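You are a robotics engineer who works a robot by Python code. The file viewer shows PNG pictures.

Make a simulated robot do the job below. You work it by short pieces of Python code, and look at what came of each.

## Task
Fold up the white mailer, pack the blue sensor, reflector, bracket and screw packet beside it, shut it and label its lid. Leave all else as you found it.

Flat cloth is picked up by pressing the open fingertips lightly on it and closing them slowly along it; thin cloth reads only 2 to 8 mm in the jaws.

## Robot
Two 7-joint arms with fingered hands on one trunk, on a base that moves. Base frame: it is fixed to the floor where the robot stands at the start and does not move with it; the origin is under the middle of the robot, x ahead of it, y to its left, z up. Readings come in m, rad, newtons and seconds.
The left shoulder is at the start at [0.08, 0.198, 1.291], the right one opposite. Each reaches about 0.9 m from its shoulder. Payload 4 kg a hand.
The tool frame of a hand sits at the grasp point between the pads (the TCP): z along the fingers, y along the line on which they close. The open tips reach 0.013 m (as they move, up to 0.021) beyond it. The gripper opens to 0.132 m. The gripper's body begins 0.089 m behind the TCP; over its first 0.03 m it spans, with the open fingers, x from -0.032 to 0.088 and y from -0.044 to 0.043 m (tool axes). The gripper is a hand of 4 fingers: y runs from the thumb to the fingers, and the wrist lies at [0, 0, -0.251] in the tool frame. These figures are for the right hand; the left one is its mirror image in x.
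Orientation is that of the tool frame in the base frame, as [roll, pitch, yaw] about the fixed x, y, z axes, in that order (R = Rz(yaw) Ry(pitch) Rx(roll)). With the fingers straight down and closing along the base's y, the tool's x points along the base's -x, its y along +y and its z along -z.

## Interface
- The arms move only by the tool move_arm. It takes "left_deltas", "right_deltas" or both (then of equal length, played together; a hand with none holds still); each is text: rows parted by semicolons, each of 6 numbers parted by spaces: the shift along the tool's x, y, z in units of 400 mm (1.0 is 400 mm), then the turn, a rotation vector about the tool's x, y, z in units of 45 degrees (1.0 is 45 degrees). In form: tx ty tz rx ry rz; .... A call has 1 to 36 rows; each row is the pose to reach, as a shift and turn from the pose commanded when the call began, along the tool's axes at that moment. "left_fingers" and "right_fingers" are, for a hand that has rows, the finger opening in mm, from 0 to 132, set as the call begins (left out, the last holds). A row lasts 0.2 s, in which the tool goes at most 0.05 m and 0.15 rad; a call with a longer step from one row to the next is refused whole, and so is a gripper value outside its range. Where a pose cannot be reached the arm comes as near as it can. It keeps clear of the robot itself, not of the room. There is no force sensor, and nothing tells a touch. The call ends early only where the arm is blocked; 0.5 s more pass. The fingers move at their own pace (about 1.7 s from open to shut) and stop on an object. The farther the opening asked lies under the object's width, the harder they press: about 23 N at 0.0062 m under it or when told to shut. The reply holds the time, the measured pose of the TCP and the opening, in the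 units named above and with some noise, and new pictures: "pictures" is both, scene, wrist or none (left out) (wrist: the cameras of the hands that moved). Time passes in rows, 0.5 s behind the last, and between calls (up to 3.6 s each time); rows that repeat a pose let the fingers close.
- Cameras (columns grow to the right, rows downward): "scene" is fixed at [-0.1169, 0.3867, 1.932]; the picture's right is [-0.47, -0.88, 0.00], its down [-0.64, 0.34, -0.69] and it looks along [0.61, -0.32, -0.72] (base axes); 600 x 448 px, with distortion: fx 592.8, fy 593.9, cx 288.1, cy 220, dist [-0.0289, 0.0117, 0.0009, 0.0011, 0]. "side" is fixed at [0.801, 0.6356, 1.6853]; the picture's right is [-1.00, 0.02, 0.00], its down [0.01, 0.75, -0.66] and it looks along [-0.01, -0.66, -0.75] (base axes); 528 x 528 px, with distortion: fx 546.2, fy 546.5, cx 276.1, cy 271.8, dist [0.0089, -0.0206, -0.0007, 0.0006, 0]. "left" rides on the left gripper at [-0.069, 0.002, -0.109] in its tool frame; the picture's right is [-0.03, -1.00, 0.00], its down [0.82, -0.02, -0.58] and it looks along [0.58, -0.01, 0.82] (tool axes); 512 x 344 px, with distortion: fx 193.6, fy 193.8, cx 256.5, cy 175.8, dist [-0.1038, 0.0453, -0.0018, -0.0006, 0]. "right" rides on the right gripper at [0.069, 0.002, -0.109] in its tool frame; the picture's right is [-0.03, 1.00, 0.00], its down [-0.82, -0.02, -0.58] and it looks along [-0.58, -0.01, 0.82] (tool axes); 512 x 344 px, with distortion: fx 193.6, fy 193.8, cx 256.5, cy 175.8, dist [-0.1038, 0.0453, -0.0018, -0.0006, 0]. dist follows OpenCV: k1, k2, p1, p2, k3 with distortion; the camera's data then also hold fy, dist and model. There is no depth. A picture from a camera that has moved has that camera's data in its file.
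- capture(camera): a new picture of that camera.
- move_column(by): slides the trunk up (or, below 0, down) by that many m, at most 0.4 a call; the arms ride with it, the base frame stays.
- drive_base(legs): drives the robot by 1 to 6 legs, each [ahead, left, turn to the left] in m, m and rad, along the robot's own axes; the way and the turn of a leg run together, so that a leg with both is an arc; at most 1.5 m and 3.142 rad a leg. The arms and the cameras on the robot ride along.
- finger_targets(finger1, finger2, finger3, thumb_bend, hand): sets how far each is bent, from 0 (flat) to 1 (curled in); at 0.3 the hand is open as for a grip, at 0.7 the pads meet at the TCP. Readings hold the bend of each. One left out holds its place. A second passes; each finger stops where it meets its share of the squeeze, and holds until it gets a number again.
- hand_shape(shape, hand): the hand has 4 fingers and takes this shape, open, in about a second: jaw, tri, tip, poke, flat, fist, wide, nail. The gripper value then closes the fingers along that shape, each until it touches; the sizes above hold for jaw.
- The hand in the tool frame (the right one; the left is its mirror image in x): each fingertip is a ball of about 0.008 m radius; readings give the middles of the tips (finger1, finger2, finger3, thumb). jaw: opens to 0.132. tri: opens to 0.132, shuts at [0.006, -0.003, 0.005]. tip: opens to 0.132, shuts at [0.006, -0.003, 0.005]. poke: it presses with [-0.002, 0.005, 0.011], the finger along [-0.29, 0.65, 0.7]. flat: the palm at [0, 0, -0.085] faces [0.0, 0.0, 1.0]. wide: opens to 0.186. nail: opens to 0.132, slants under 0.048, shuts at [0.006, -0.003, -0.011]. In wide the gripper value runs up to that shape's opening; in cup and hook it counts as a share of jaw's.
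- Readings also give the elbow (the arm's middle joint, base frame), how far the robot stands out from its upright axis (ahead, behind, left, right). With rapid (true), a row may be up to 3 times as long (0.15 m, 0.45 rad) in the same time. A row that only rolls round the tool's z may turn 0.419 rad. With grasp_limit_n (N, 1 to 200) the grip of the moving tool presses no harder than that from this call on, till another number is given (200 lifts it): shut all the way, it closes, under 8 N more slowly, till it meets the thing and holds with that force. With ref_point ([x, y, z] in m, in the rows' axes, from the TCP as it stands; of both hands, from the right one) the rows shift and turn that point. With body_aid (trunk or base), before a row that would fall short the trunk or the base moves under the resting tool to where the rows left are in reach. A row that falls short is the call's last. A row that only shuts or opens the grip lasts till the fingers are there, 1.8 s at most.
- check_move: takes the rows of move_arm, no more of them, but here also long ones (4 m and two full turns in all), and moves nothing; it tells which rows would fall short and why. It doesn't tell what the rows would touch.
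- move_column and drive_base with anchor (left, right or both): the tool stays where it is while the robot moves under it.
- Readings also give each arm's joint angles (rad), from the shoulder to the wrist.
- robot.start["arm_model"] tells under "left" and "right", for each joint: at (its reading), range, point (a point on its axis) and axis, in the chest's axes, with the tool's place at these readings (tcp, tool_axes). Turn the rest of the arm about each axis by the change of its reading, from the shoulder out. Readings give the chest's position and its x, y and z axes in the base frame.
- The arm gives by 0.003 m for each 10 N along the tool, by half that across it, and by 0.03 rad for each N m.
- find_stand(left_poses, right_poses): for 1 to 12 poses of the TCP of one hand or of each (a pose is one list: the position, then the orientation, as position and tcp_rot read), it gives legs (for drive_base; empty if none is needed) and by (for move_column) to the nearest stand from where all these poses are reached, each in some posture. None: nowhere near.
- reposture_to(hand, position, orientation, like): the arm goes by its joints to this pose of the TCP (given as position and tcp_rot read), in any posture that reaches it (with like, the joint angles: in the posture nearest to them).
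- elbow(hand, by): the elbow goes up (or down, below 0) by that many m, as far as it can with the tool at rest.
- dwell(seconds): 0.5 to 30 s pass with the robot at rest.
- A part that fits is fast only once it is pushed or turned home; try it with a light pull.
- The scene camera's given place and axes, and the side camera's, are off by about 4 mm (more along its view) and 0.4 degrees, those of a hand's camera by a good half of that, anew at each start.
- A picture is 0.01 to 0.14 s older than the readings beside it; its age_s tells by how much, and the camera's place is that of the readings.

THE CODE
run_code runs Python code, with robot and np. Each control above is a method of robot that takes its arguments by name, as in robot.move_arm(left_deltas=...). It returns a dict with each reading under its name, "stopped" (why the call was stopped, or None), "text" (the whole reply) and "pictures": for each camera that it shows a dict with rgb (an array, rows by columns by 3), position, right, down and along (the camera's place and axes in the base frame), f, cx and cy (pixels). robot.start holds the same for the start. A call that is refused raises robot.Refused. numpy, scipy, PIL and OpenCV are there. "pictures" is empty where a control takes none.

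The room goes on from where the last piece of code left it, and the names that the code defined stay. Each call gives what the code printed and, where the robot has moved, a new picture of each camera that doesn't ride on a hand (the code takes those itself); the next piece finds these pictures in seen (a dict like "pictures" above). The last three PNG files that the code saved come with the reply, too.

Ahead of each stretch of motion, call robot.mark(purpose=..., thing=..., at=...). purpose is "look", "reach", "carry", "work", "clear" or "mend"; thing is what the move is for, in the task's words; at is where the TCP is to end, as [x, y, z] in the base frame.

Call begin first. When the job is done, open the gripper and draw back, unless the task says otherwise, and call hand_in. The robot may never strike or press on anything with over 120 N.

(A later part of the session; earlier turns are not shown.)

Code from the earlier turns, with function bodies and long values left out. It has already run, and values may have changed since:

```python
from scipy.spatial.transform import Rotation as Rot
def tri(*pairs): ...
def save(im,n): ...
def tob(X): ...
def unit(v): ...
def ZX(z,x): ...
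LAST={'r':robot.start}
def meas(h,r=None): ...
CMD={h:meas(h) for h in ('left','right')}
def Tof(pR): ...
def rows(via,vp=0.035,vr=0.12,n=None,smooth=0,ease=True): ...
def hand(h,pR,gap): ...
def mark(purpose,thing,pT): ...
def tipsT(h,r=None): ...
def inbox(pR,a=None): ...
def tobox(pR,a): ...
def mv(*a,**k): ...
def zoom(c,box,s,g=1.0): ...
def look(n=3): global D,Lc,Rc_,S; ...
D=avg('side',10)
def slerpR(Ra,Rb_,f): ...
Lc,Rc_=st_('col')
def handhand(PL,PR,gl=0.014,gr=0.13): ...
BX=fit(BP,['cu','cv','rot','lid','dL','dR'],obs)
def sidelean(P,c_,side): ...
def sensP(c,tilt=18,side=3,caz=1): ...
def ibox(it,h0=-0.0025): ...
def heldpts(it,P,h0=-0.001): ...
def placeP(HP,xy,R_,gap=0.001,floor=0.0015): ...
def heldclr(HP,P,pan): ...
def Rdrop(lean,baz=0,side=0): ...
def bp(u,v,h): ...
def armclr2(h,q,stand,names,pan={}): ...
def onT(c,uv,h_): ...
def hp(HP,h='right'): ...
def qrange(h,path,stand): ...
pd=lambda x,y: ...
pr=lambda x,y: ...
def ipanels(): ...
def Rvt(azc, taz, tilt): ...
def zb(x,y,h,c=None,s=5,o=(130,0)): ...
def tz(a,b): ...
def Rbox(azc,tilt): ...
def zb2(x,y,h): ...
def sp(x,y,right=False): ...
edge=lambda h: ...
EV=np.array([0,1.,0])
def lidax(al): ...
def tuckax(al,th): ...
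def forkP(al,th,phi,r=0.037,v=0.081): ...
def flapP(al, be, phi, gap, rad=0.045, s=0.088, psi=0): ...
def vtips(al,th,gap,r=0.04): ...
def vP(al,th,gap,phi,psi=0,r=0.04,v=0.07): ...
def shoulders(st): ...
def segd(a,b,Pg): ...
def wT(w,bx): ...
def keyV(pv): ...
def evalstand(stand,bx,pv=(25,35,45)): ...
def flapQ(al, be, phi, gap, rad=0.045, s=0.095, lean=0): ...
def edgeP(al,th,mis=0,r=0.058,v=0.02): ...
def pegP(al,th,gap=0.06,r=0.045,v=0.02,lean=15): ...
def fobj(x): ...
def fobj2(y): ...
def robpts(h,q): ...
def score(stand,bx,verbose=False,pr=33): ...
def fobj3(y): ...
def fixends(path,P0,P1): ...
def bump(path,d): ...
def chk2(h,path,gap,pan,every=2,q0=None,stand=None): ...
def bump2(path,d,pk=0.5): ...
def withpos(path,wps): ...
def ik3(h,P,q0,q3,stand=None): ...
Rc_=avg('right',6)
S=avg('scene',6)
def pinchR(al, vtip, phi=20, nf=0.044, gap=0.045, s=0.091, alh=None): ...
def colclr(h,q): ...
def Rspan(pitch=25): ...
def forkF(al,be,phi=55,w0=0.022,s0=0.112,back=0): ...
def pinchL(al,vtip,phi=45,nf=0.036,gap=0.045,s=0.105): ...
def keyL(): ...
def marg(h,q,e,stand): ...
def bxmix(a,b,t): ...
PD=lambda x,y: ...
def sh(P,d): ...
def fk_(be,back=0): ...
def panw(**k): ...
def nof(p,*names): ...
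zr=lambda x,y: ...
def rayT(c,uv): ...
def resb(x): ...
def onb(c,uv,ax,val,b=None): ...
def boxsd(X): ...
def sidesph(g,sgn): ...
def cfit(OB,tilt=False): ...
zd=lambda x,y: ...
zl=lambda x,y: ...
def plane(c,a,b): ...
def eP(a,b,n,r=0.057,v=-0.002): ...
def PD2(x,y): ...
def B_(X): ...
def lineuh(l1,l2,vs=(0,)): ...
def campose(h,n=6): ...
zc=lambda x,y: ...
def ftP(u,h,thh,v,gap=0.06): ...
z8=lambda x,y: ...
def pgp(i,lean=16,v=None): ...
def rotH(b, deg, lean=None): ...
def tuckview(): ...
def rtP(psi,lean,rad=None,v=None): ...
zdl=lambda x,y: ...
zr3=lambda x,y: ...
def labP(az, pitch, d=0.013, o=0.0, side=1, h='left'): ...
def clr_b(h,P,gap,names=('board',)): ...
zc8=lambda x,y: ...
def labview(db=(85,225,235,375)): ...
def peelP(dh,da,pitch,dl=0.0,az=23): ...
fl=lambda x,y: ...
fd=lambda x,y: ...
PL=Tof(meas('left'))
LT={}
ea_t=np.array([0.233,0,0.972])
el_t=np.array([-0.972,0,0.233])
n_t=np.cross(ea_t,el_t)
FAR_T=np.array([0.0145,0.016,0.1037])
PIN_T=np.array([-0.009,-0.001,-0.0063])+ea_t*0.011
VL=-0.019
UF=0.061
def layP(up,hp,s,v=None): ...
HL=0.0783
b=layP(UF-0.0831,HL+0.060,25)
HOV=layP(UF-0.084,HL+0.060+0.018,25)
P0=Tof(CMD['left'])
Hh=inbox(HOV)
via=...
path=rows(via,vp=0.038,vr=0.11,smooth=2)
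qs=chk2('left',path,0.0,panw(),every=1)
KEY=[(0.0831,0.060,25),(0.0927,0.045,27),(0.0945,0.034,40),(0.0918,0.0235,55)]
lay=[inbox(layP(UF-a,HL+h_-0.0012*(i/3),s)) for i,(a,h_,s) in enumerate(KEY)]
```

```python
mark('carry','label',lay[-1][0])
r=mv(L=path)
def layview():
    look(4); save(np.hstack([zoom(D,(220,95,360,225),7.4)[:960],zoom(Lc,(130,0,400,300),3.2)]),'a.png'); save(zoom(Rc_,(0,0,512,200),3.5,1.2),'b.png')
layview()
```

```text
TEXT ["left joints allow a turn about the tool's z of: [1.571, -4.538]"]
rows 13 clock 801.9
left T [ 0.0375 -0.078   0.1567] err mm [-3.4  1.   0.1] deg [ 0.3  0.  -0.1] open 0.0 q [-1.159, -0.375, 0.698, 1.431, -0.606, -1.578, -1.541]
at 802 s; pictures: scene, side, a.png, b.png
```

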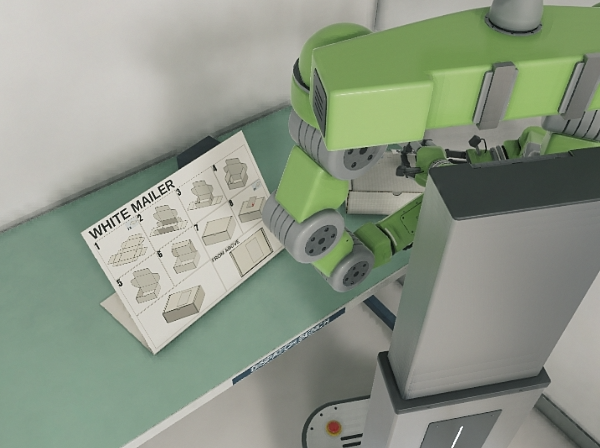

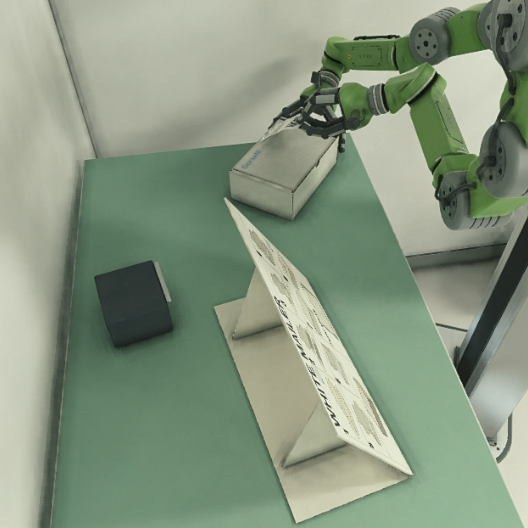

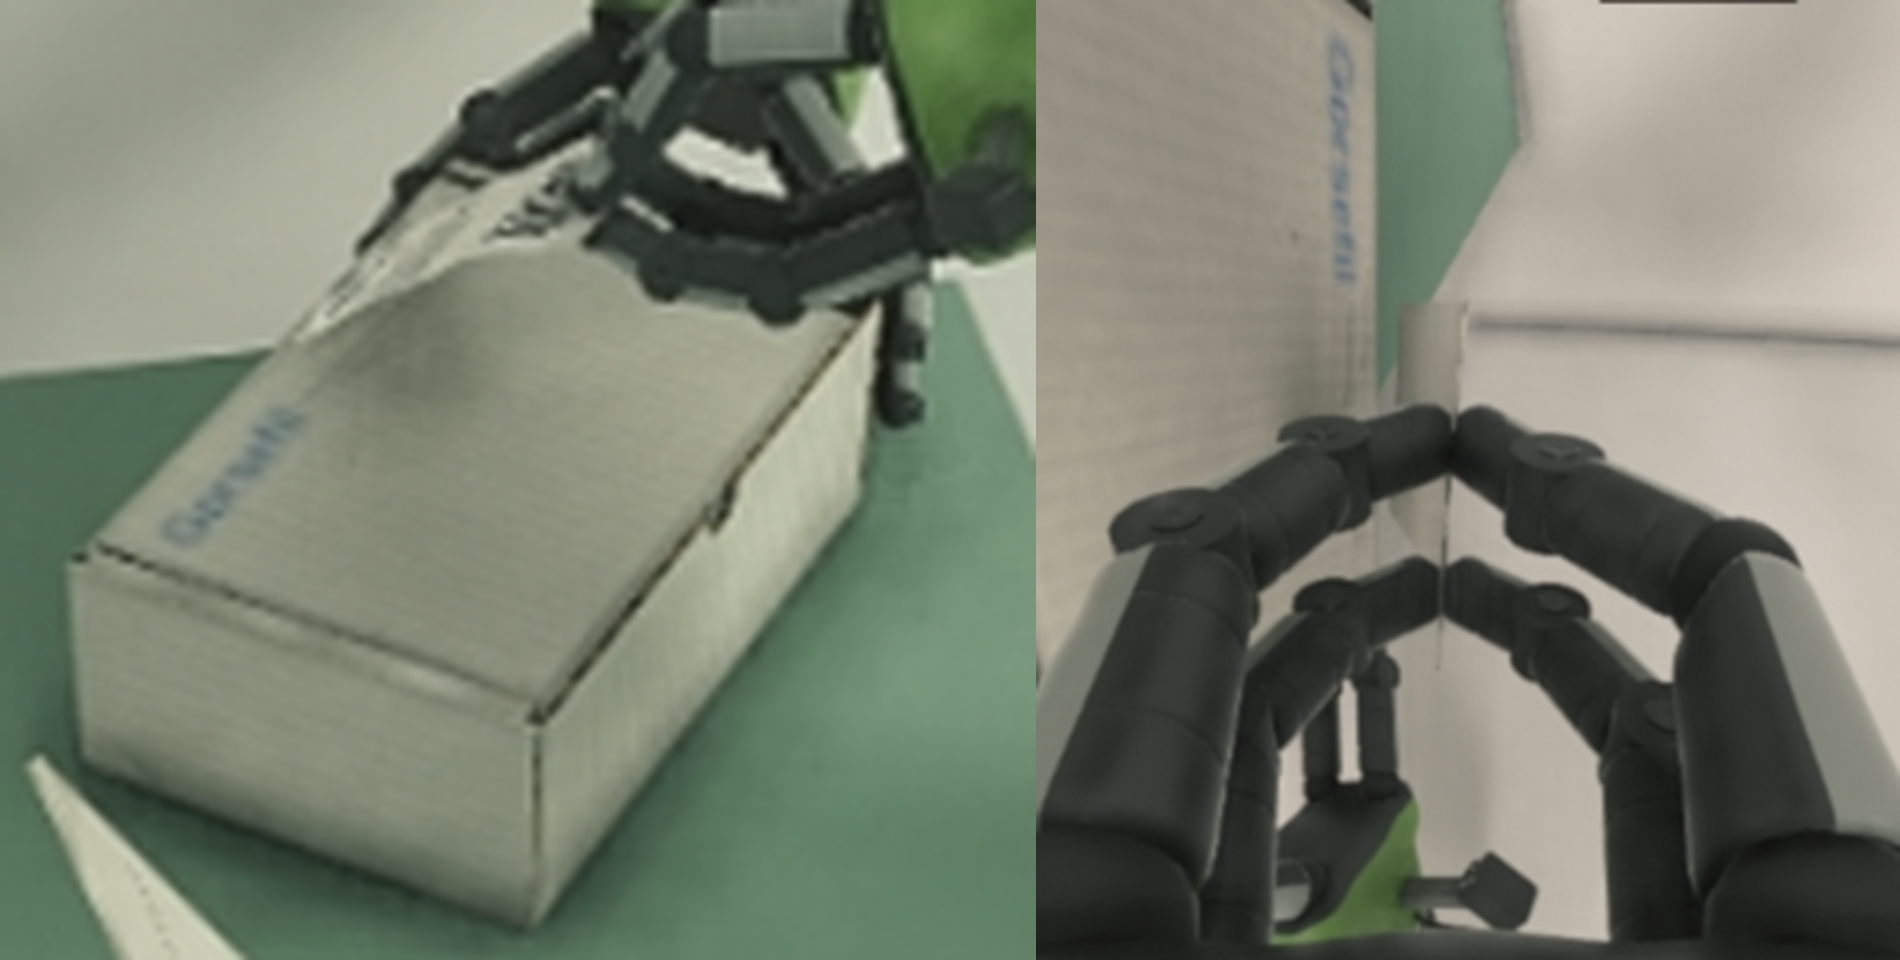

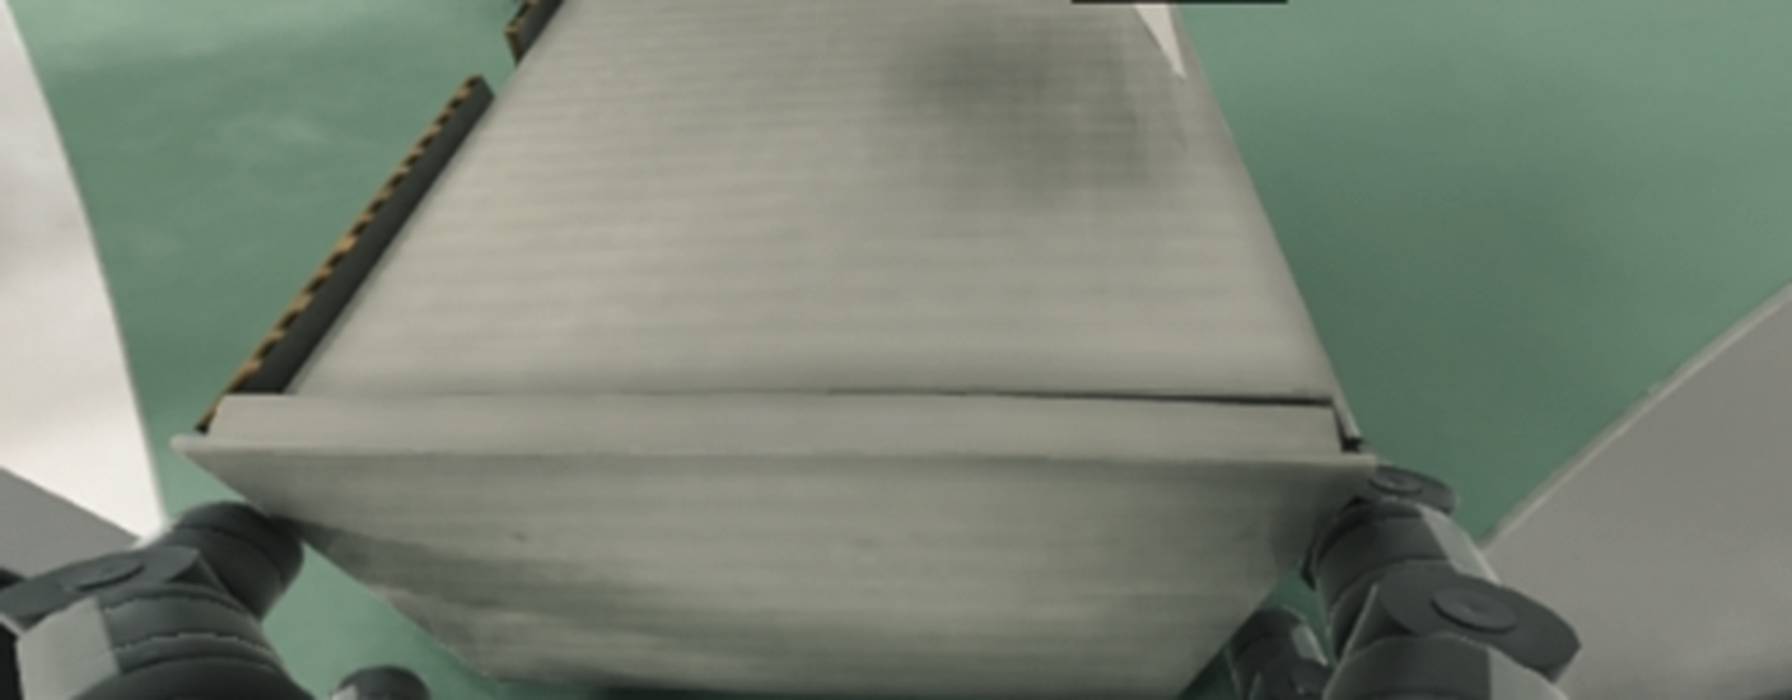

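```python
gd=lambda x,y:(220+(x+0.5)/7.4-0.5,95+(y+0.5)/7.4-0.5); gl=lambda x,y:(130+(x-1036+0.5)/3.2-0.5,(y+0.5)/3.2-0.5); gr=lambda x,y:((x+0.5)/3.5-0.5,(y+0.5)/3.5-0.5)
for nm,a,b in [('farL',(Lc,gl(1403,301)),(D,gd(296,345))),('farR',(Lc,gl(1389,508)),(Rc_,gr(1184,79))),('nearL',(Lc,gl(1468,302)),(D,gd(585,243)))]:
    X,res=tri(a,b); print(nm,B_(tob(X)).round(4),np.round(res,4))
PL=Tof(meas('left'))
for k,v in LT.items(): print('pred',k,B_(PL[0]+PL[1]@v).round(4))
print('hinge from L',onb(Lc,gl(1375,20),2,0.079,BX),onb(Lc,gl(1377,380),2,0.079,BX),' from R',onb(Rc_,gr(1172,5),2,0.079,BX),onb(Rc_,gr(1330,385),2,0.079,BX))
print('front from R',onb(Rc_,gr(560,5),2,0.076,BX),onb(Rc_,gr(295,385),2,0.076,BX))
print('name',onb(Lc,gl(1345,285),2,0.0785,BX),onb(D,gd(295,412),2,0.0785,BX))
```

```text
farL [0.0559 0.0216 0.1022] [0.001 0.001]
farR [ 0.0622 -0.0534  0.0954] [0.0016 0.0016]
nearL [-0.0384  0.0184  0.1657] [0.0002 0.0002]
pred farL [0.0595 0.0199 0.1006]
pred farR [ 0.058  -0.055   0.0974]
pred nearL [-0.0346  0.017   0.1647]
hinge from L [0.0807 0.1126 0.079 ] [ 0.0793 -0.0077  0.079 ]  from R [0.0814 0.0319 0.079 ] [ 0.081  -0.1036  0.079 ]
front from R [-0.0803  0.0467  0.076 ] [-0.0798 -0.1015  0.076 ]
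name [0.0588 0.0266 0.0785] [0.0551 0.0243 0.0785]
at 802 s; pictures: none, as the robot has not moved
```

```python
UF=0.062; VL=-0.021
def layQ(a,h_,s,roll=-2.5):
    p,R_=layP(UF-a,HL+h_,s); pin=p+R_@PIN_T; Rr=Rot.from_rotvec(np.array([1.,0,0])*np.radians(roll)).as_matrix(); R2=Rr@R_
    return inbox((pin-R2@PIN_T,R2))
KEY=[(0.0840,0.0575,25),(0.0890,0.050,26),(0.0925,0.043,28),(0.0945,0.0335,40),(0.0918,0.0235,55)]
P=layQ(*KEY[0]); print({k:B_(P[0]+P[1]@v).round(4) for k,v in LT.items()})
path=rows([Tof(CMD['left'])]+[layQ(*k) for k in KEY[:4]],vp=0.009,vr=0.08); print(len(path))
r=mv(L=path); layview()
```

```text
{'farL': array([0.0638, 0.0168, 0.0784]), 'farR': array([ 0.0625, -0.0582,  0.0788]), 'nearL': array([-0.0304,  0.0167,  0.1422])}
9
TEXT ["left joints allow a turn about the tool's z of: [1.396, -4.538]"]
rows 9 clock 803.9
left T [ 0.0308 -0.0722  0.1117] err mm [-1.8  2.3 -1.4] deg [ 0.1 -0.2  0.2] open 0.0 q [-1.091, -0.361, 0.747, 1.388, -0.302, -1.663, -1.637]
at 804 s; pictures: scene, side, a.png, b.png
```

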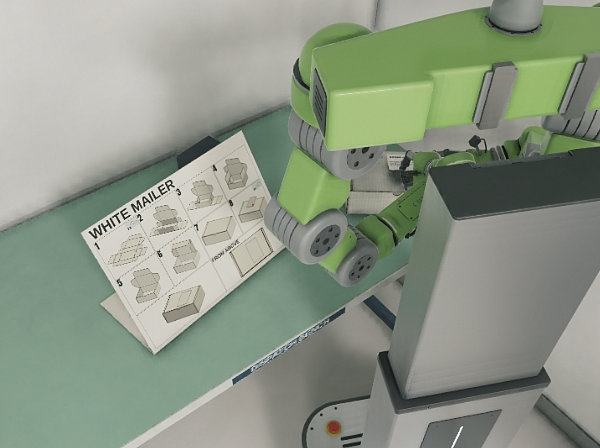

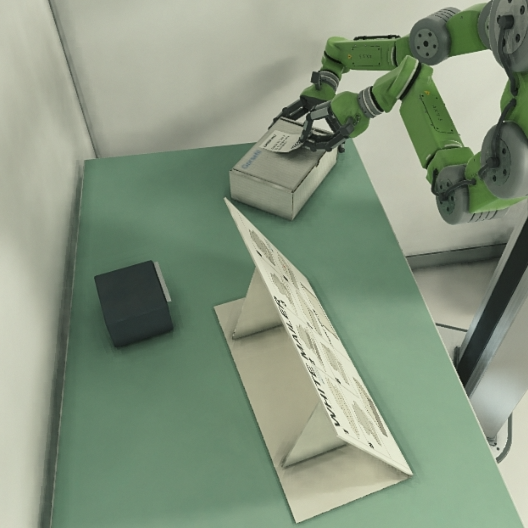

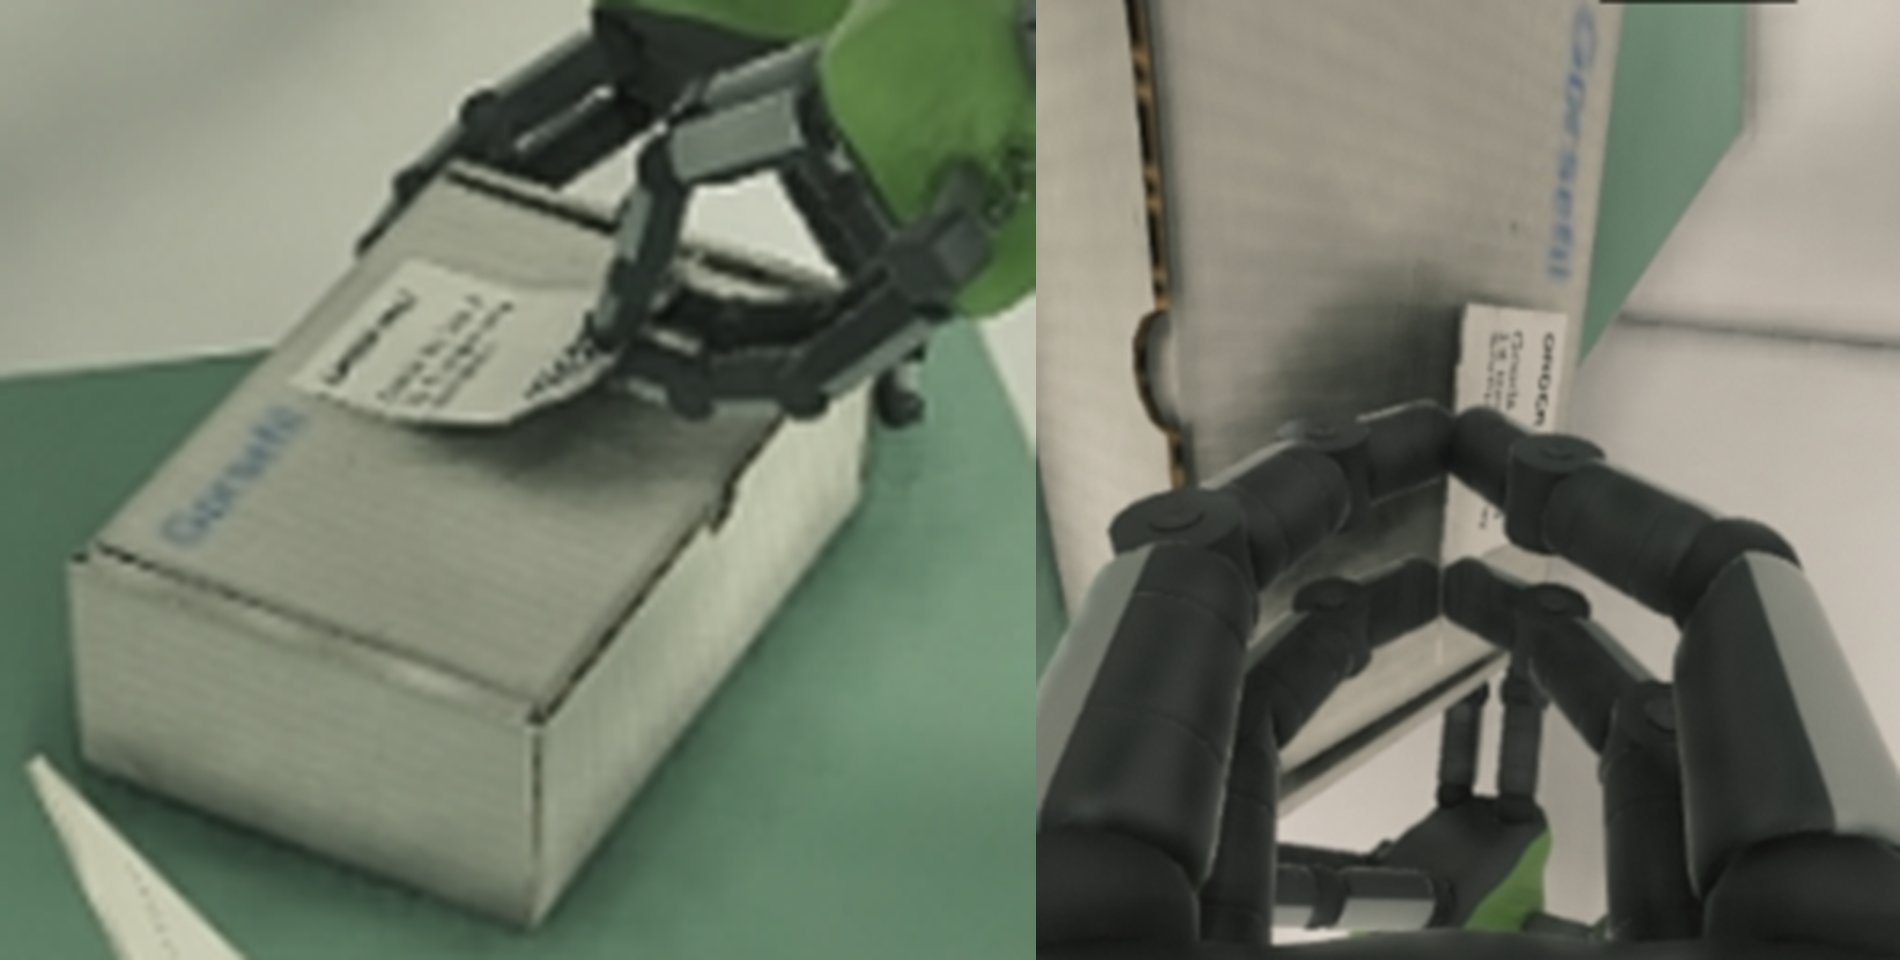

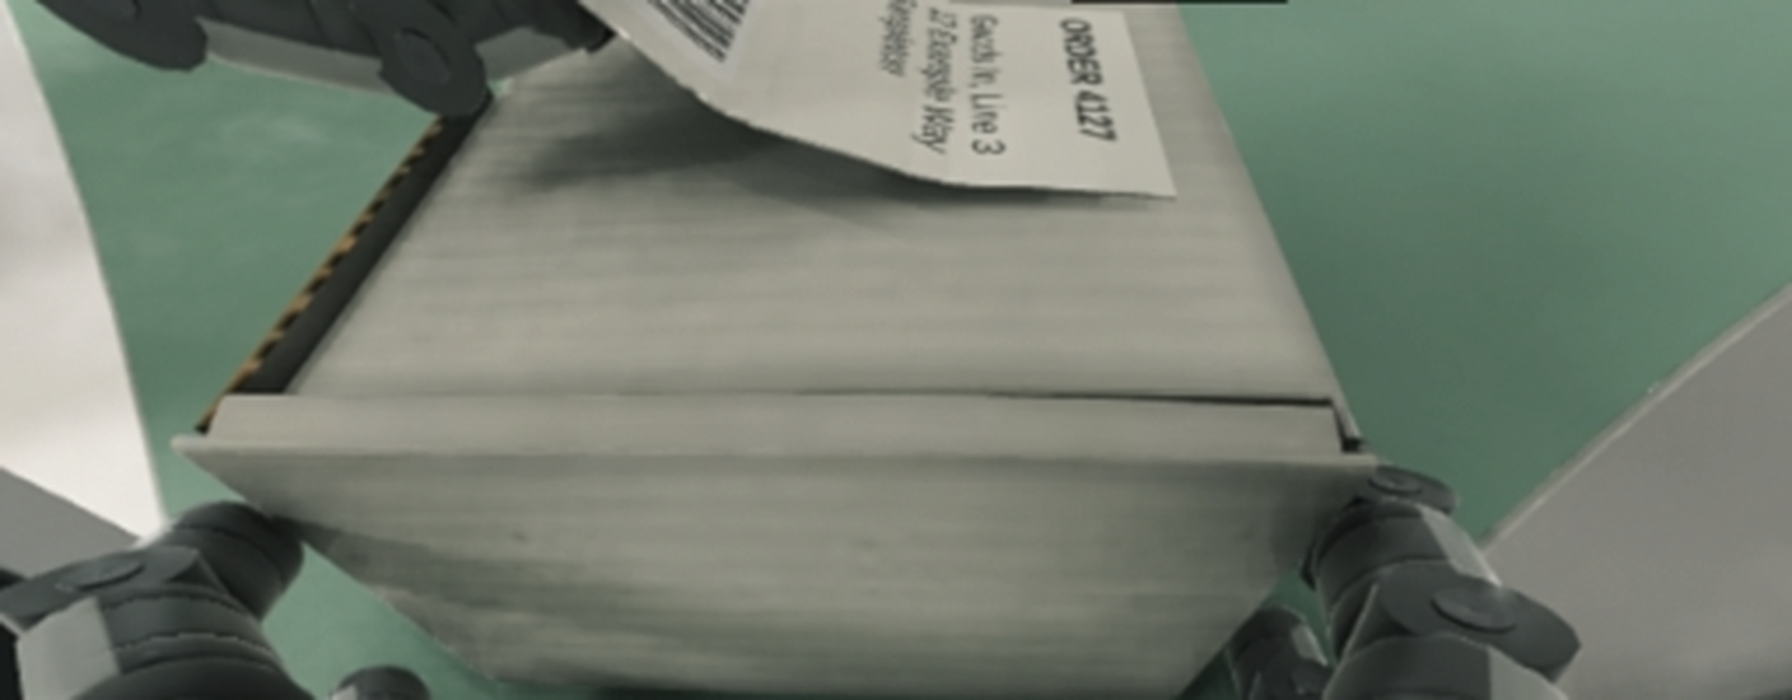

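```python
print('farL',onb(Lc,gl(1566,313),2,0.079,BX),onb(D,gd(288,381),2,0.079,BX),onb(Rc_,gr(1120,13),2,0.079,BX))
print('farR',onb(D,gd(403,259),2,0.079,BX),onb(Rc_,gr(1177,196),2,0.079,BX))
P=layQ(0.0915,0.0250,54)
X,r_,k=hand('left',P,0.0); Xb=np.array([B_(x) for x in X]); m=(np.abs(Xb[:,0])<0.085); print(round(float((Xb[m,2]-r_[m]).min()),4))
path=rows([Tof(CMD['left']),layQ(0.0935,0.029,47),P],vp=0.009,vr=0.08); print(len(path))
r=mv(L=path); layview(); print([B_(v).round(4) for v in tipsT('left')])
```

```text
farL [0.0642 0.0154 0.079 ] [0.0644 0.0122 0.079 ] [0.068  0.0273 0.079 ]
farR [ 0.0638 -0.0613  0.079 ] [ 0.0673 -0.0548  0.079 ]
0.086
5
TEXT ["left joints allow a turn about the tool's z of: [1.222, -4.712]"]
rows 5 clock 805.4
left T [ 0.034  -0.0756  0.1061] err mm [-1.1  1.   0.8] deg [-0.  -0.3  0.1] open 0.0005 q [-0.991, -0.286, 0.826, 1.304, 0.003, -1.847, -1.754]
[array([-0.0376, -0.0093,  0.1026]), array([-0.0337, -0.0451,  0.097 ]), array([-0.0239, -0.0438,  0.1037]), array([-0.0294, -0.0097,  0.1091])]
at 805 s; pictures: scene, side, a.png, b.png
```

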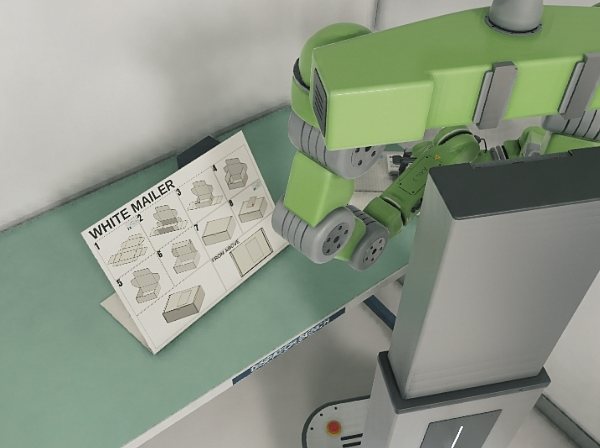

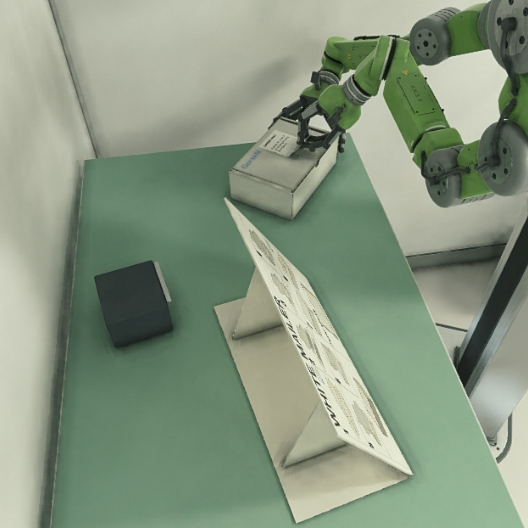

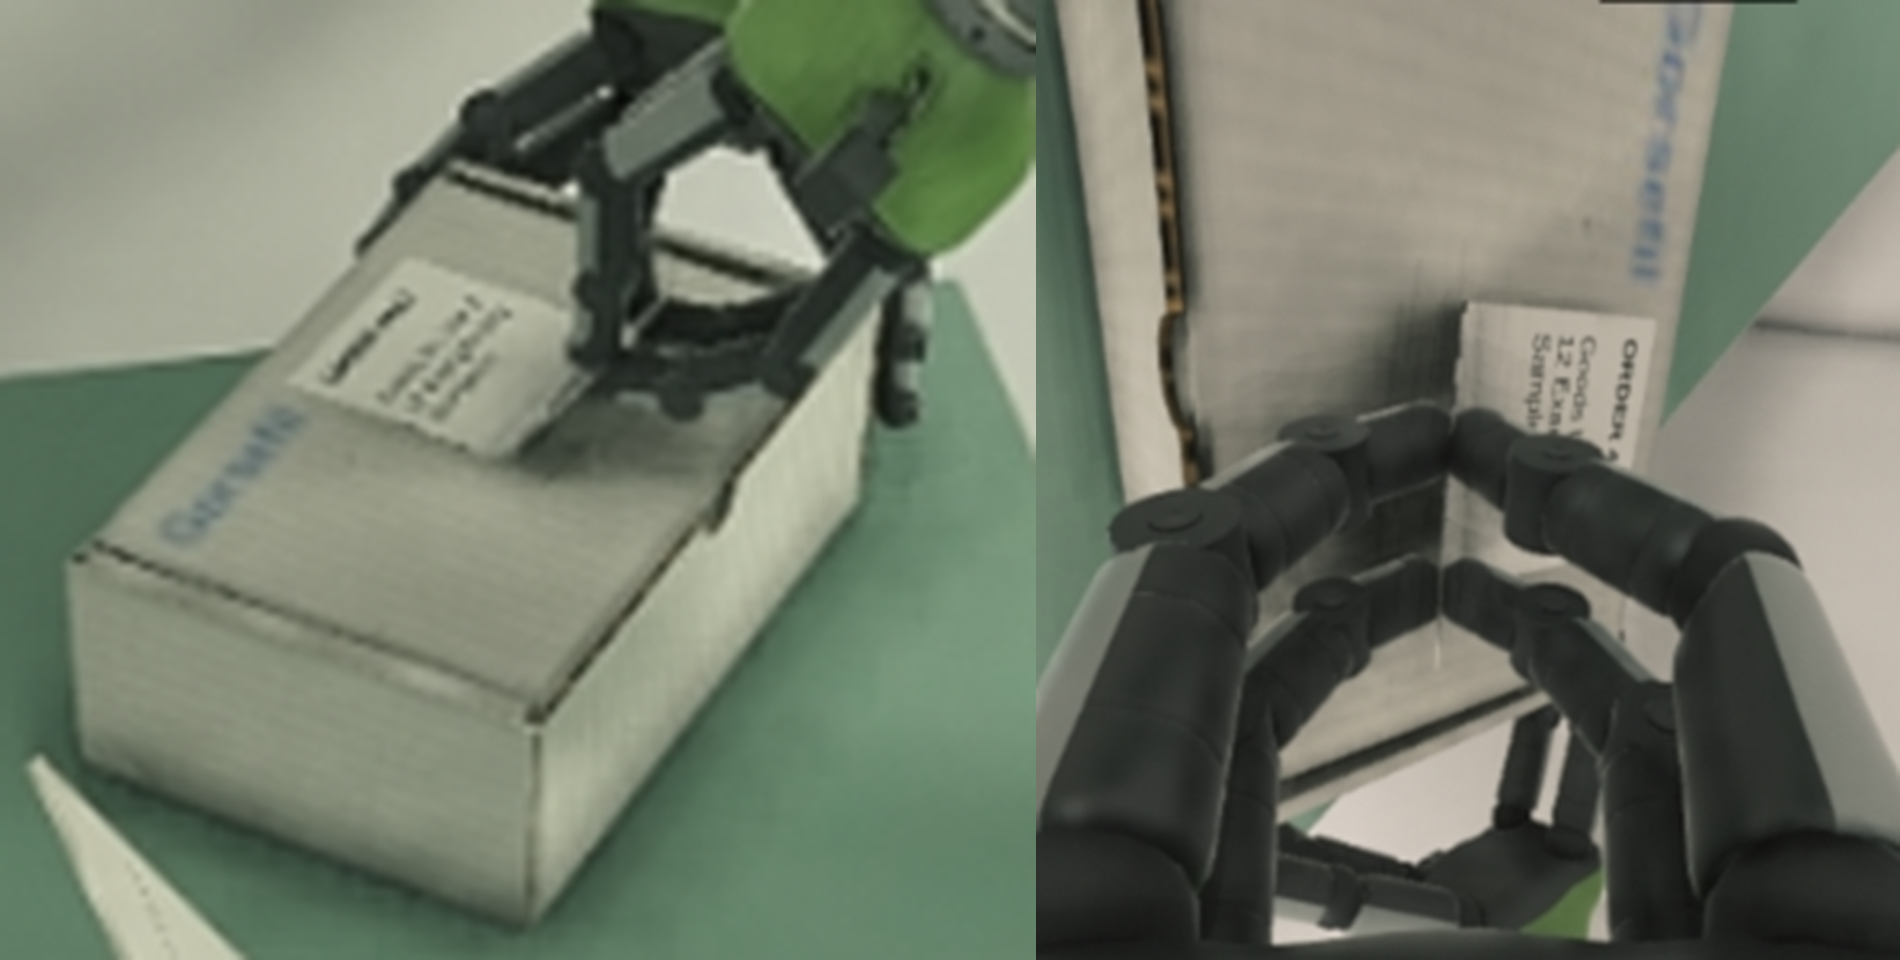

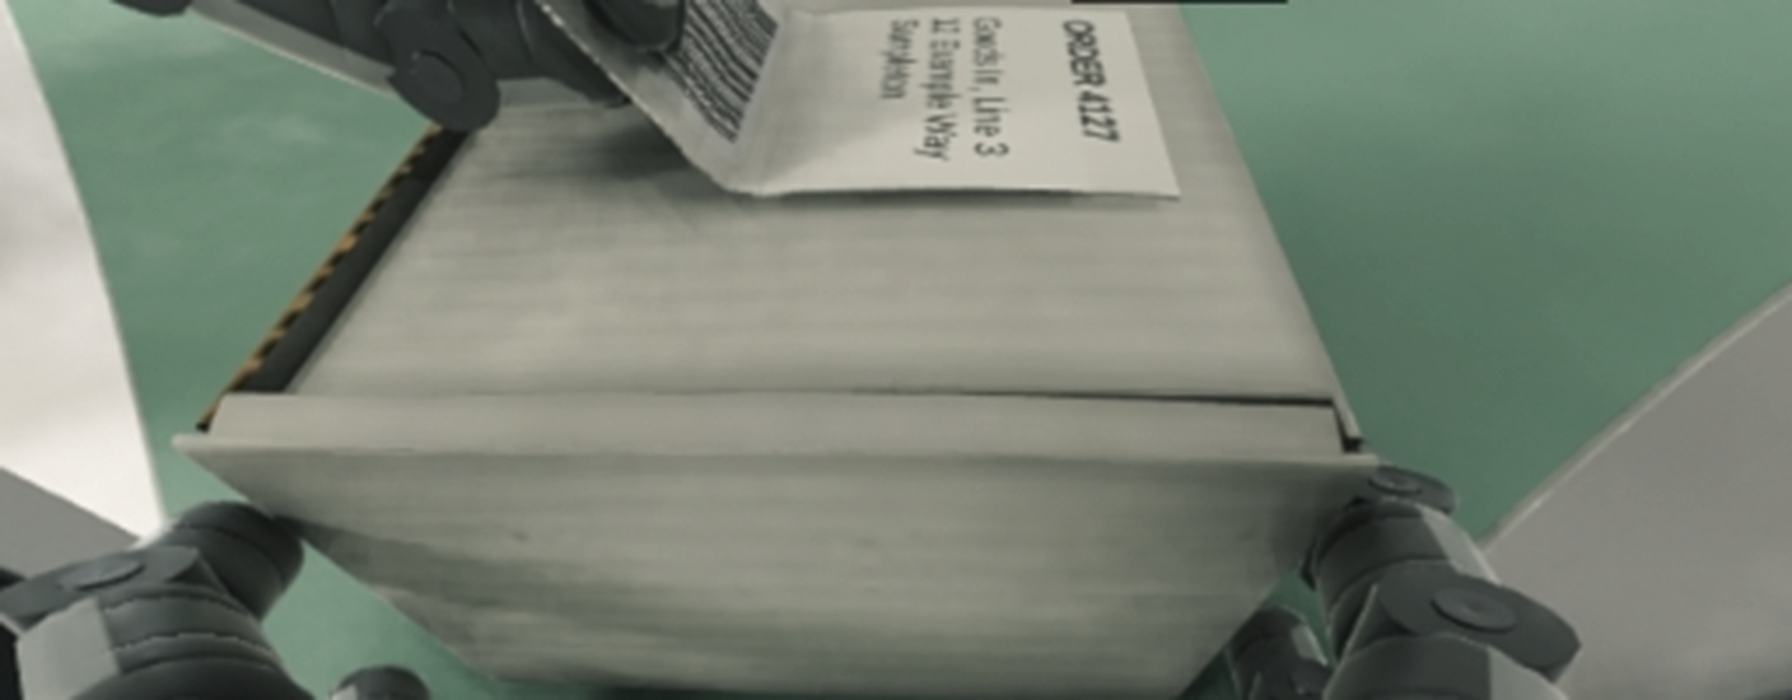

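```python
b0=tobox(Tof(CMD['left']),BX); UC=0.008; VC=-0.023
def prP(h_,u=UC,v=VC):
    R_=ZX([-0.02,0,-1.0],-EV); R_=ZX([0.0,0,-1.0],-EV); return np.array([u,v,h_])-R_[:,2]*0.005,R_
H1=prP(0.0775+0.008+0.028,u=UC+0.002)
first=[(b0[0]+np.array(d),b0[1]) for d in [(-0.001,0,0.001),(-0.005,0,0.003),(-0.013,0,0.006),(-0.024,0,0.011)]]
via=[first[-1],(b0[0]+[-0.034,0,0.030],slerpR(b0[1],H1[1],0.25)),(np.array([-0.030,VC,0.142]),slerpR(b0[1],H1[1],0.65)),H1]
path=[inbox(p) for p in first]+rows([inbox(p) for p in via],vp=0.022,vr=0.12,smooth=1); print(len(path))
qs=chk2('left',path,0.02,panw(),every=1)
print([handhand(p,Tof(CMD['right']),0.02,0.16) for p in path[-3:]], handhand(inbox(prP(0.083)),Tof(CMD['right']),0.08,0.16))
```

```text
12
0 [ 0.034 -0.076  0.106] e0.000 [-1.0, -0.3, 0.8, 1.3, 0.0, -1.8, -1.8] d0.45 col0.18 {} (0.004, 'lid/tip') {}
1 [ 0.031 -0.073  0.108] e0.000 [-1.0, -0.3, 0.8, 1.3, 0.0, -1.9, -1.7] d0.44 col0.18 {} (0.006, 'lid/tip') {}
2 [ 0.025 -0.068  0.111] e0.000 [-1.0, -0.3, 0.8, 1.4, 0.0, -1.9, -1.7] d0.44 col0.18 {} (0.009, 'lid/tip') {}
3 [ 0.017 -0.061  0.116] e0.000 [-1.0, -0.3, 0.8, 1.4, 0.0, -1.9, -1.7] d0.43 col0.19 {} (0.014, 'lid/tip') {}
4 [ 0.014 -0.059  0.122] e0.000 [-1.0, -0.3, 0.8, 1.4, 0.1, -2.0, -1.7] d0.42 col0.18 {} (0.02, 'F/tip') {}
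5 [ 0.01  -0.055  0.134] e0.000 [-1.0, -0.3, 0.8, 1.4, 0.3, -2.1, -1.7] d0.41 col0.18 {} (0.032, 'F/tip') {}
6 [ 0.021 -0.062  0.138] e0.000 [-0.9, -0.2, 0.9, 1.4, 0.5, -2.2, -1.7] d0.42 col0.18 {} (0.039, 'F/tip') {}
7 [ 0.033 -0.07   0.141] e0.000 [-0.8, -0.1, 0.9, 1.3, 0.6, -2.3, -1.7] d0.44 col0.18 {} (0.044, 'lid/tip') {}
8 [ 0.046 -0.079  0.137] e0.000 [-0.7, -0.0, 0.9, 1.1, 0.7, -2.4, -1.8] d0.47 col0.18 {} (0.043, 'lid/tip') {}
9 [ 0.059 -0.09   0.127] e0.000 [-0.7, 0.1, 0.8, 1.0, 0.8, -2.4, -1.8] d0.50 col0.19 {} (0.035, 'lid/tip') {}
10 [ 0.067 -0.096  0.121] e0.000 [-0.7, 0.2, 0.8, 0.9, 0.9, -2.4, -1.8] d0.52 col0.20 {} (0.03, 'lid/tip') {}
11 [ 0.071 -0.1    0.119] e0.000 [-0.6, 0.2, 0.8, 0.9, 0.9, -2.3, -1.8] d0.53 col0.21 {} (0.027, 'lid/tip') {}
[0.091, 0.093, 0.094] 0.064
at 805 s; pictures: none, as the robot has not moved
```

```python
mark('reach','label',path[-1][0])
r=mv(L=path,lf=16,grasp_limit_n=200); layview(); print([B_(v).round(4) for v in tipsT('left')])
```

```text
TEXT ["left joints allow a turn about the tool's z of: [1.222, -5.061]"]
rows 12 clock 808.2
left T [ 0.0684 -0.0968  0.1172] err mm [-2.2  2.8 -1.3] deg [ 0.  -0.1 -0.1] open 0.0159 q [-0.641, 0.169, 0.887, 0.778, 0.85, -2.316, -1.862]
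[array([-0.0088, -0.0042,  0.1127]), array([-0.0094, -0.0401,  0.1126]), array([ 0.0219, -0.0398,  0.1128]), array([ 0.0224, -0.0043,  0.1107])]
at 808 s; pictures: scene, side, a.png, b.png
```

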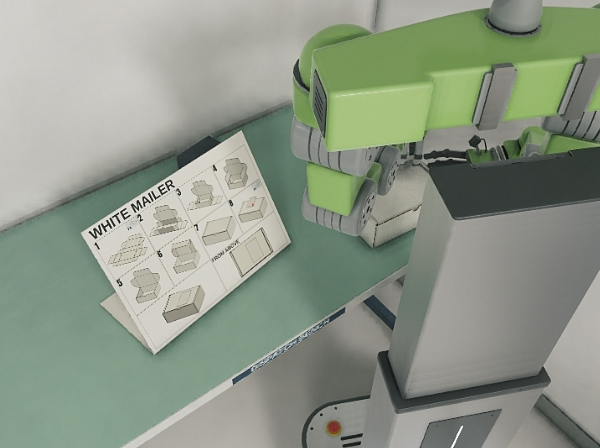

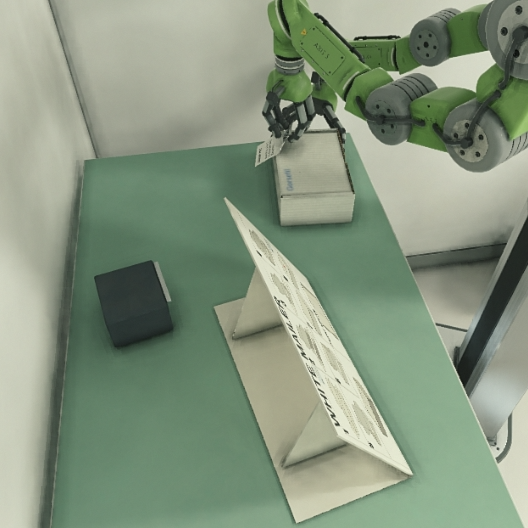

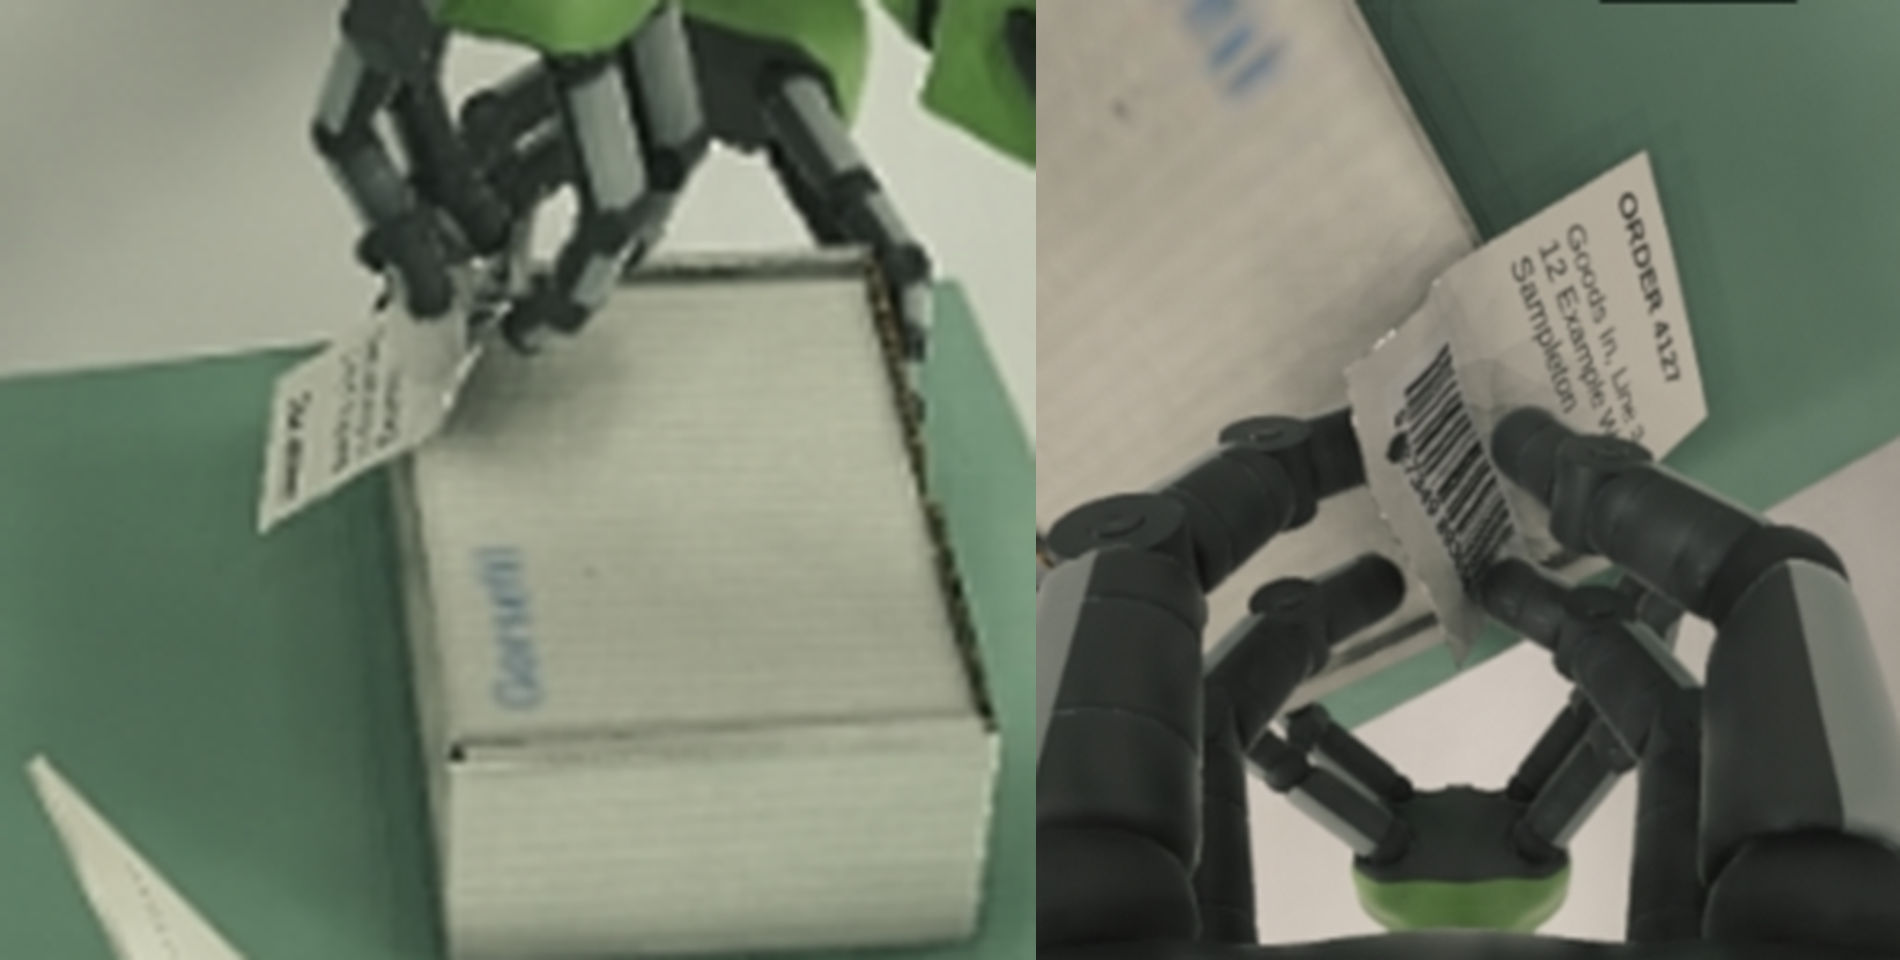

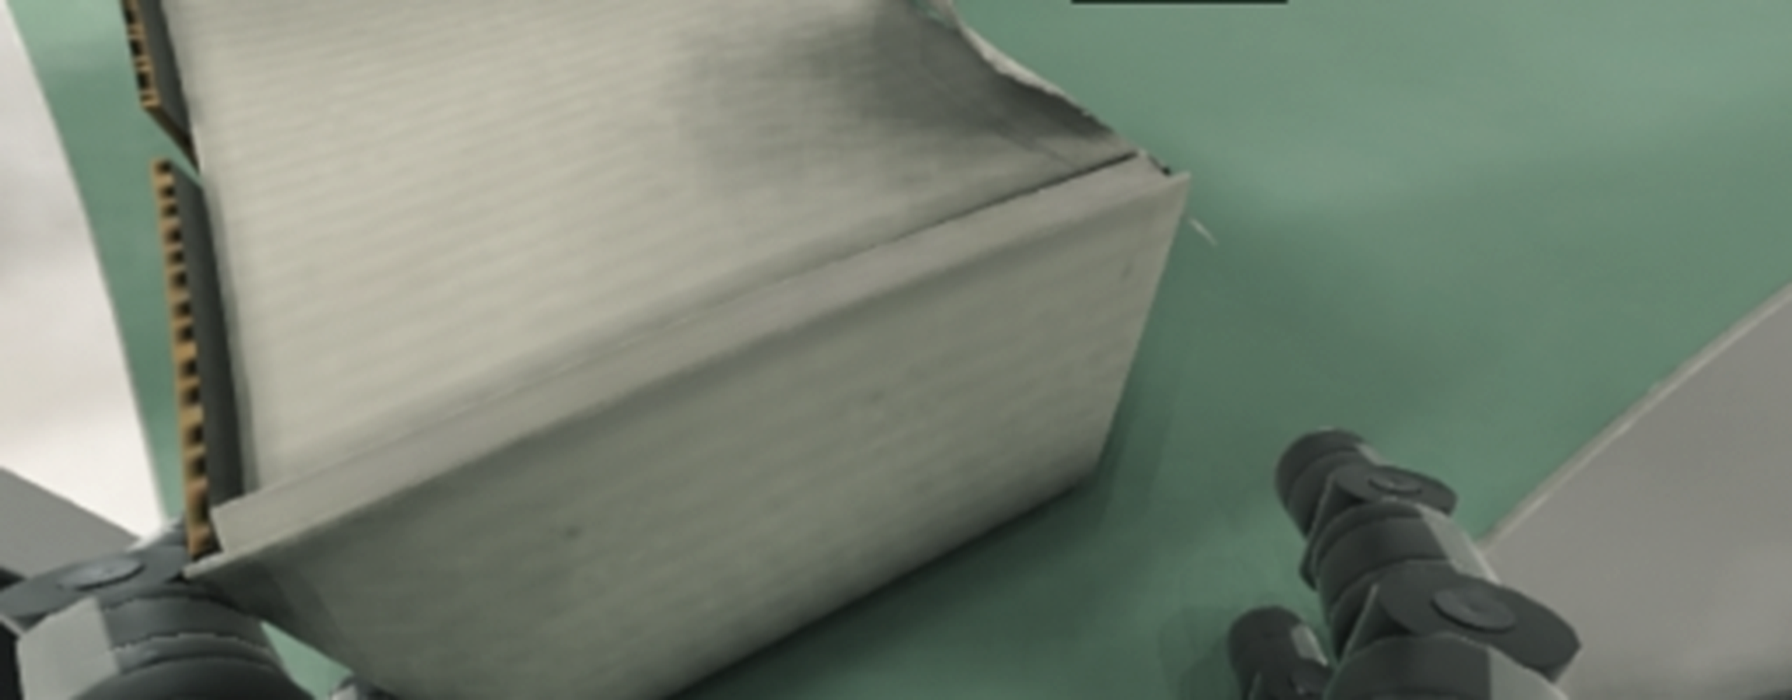

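```python
look(6)
save(zoom(Lc,(180,30,360,220),8,1.25),'a.png')
save(zoom(D,(245,95,365,235),11),'b.png')
save(zoom(S,(350,130,450,260),11),'c.png')
print(LAST['r']['text'])
```

```text
clock: 808.2
left_position: [0.7536, -0.4035, 0.9697]
left_tcp_rot: [-3.141, 0.001, -2.086]
left_opening: 0.0159
left_shape: jaw
left_bend: [0.65, 0.65, 0.65, 0.65]
left_fingertips: [[-0.0181, 0.0154, 0.0045], [0.0178, 0.0159, 0.0046], [0.0175, -0.0154, 0.0044], [-0.018, -0.0158, 0.0065]]
left_joint angles: [-0.641, 0.169, 0.887, 0.778, 0.85, -2.316, -1.862]
left_elbow: [0.5761, -0.1577, 1.1787]
right_position: [0.7183, -0.4864, 0.8893]
right_tcp_rot: [-3.14, -1.121, 1.106]
right_opening: 0.1627
right_shape: fingers
right_bend: [0.29, 0.28, 0.06, 0.0]
right_fingertips: [[0.0177, 0.0746, 0.005], [-0.0184, 0.0766, 0.0048], [-0.0186, -0.0978, -0.0095], [0.0175, -0.1014, -0.0149]]
right_joint angles: [0.546, -0.063, 0.899, 0.375, 1.756, -2.152, 0.25]
right_elbow: [0.4387, -0.4782, 1.1412]
left joints allow a turn about the tool's z of: [1.222, -5.061]
trunk travel left (down, up): [-0.807, 0.033]
robot x, y, heading: [0.3285, -0.167, -0.3]
stands out: [0.557, 0.275, 0.291, 0.467]
chest position: [0.3294, -0.1696, 1.3945]
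chest axes: [[0.9549, -0.2969, -0.0021], [0.2969, 0.9549, 0.0014], [0.0016, -0.0019, 1.0]]
at 808 s; pictures: a.png, b.png, c.png
```

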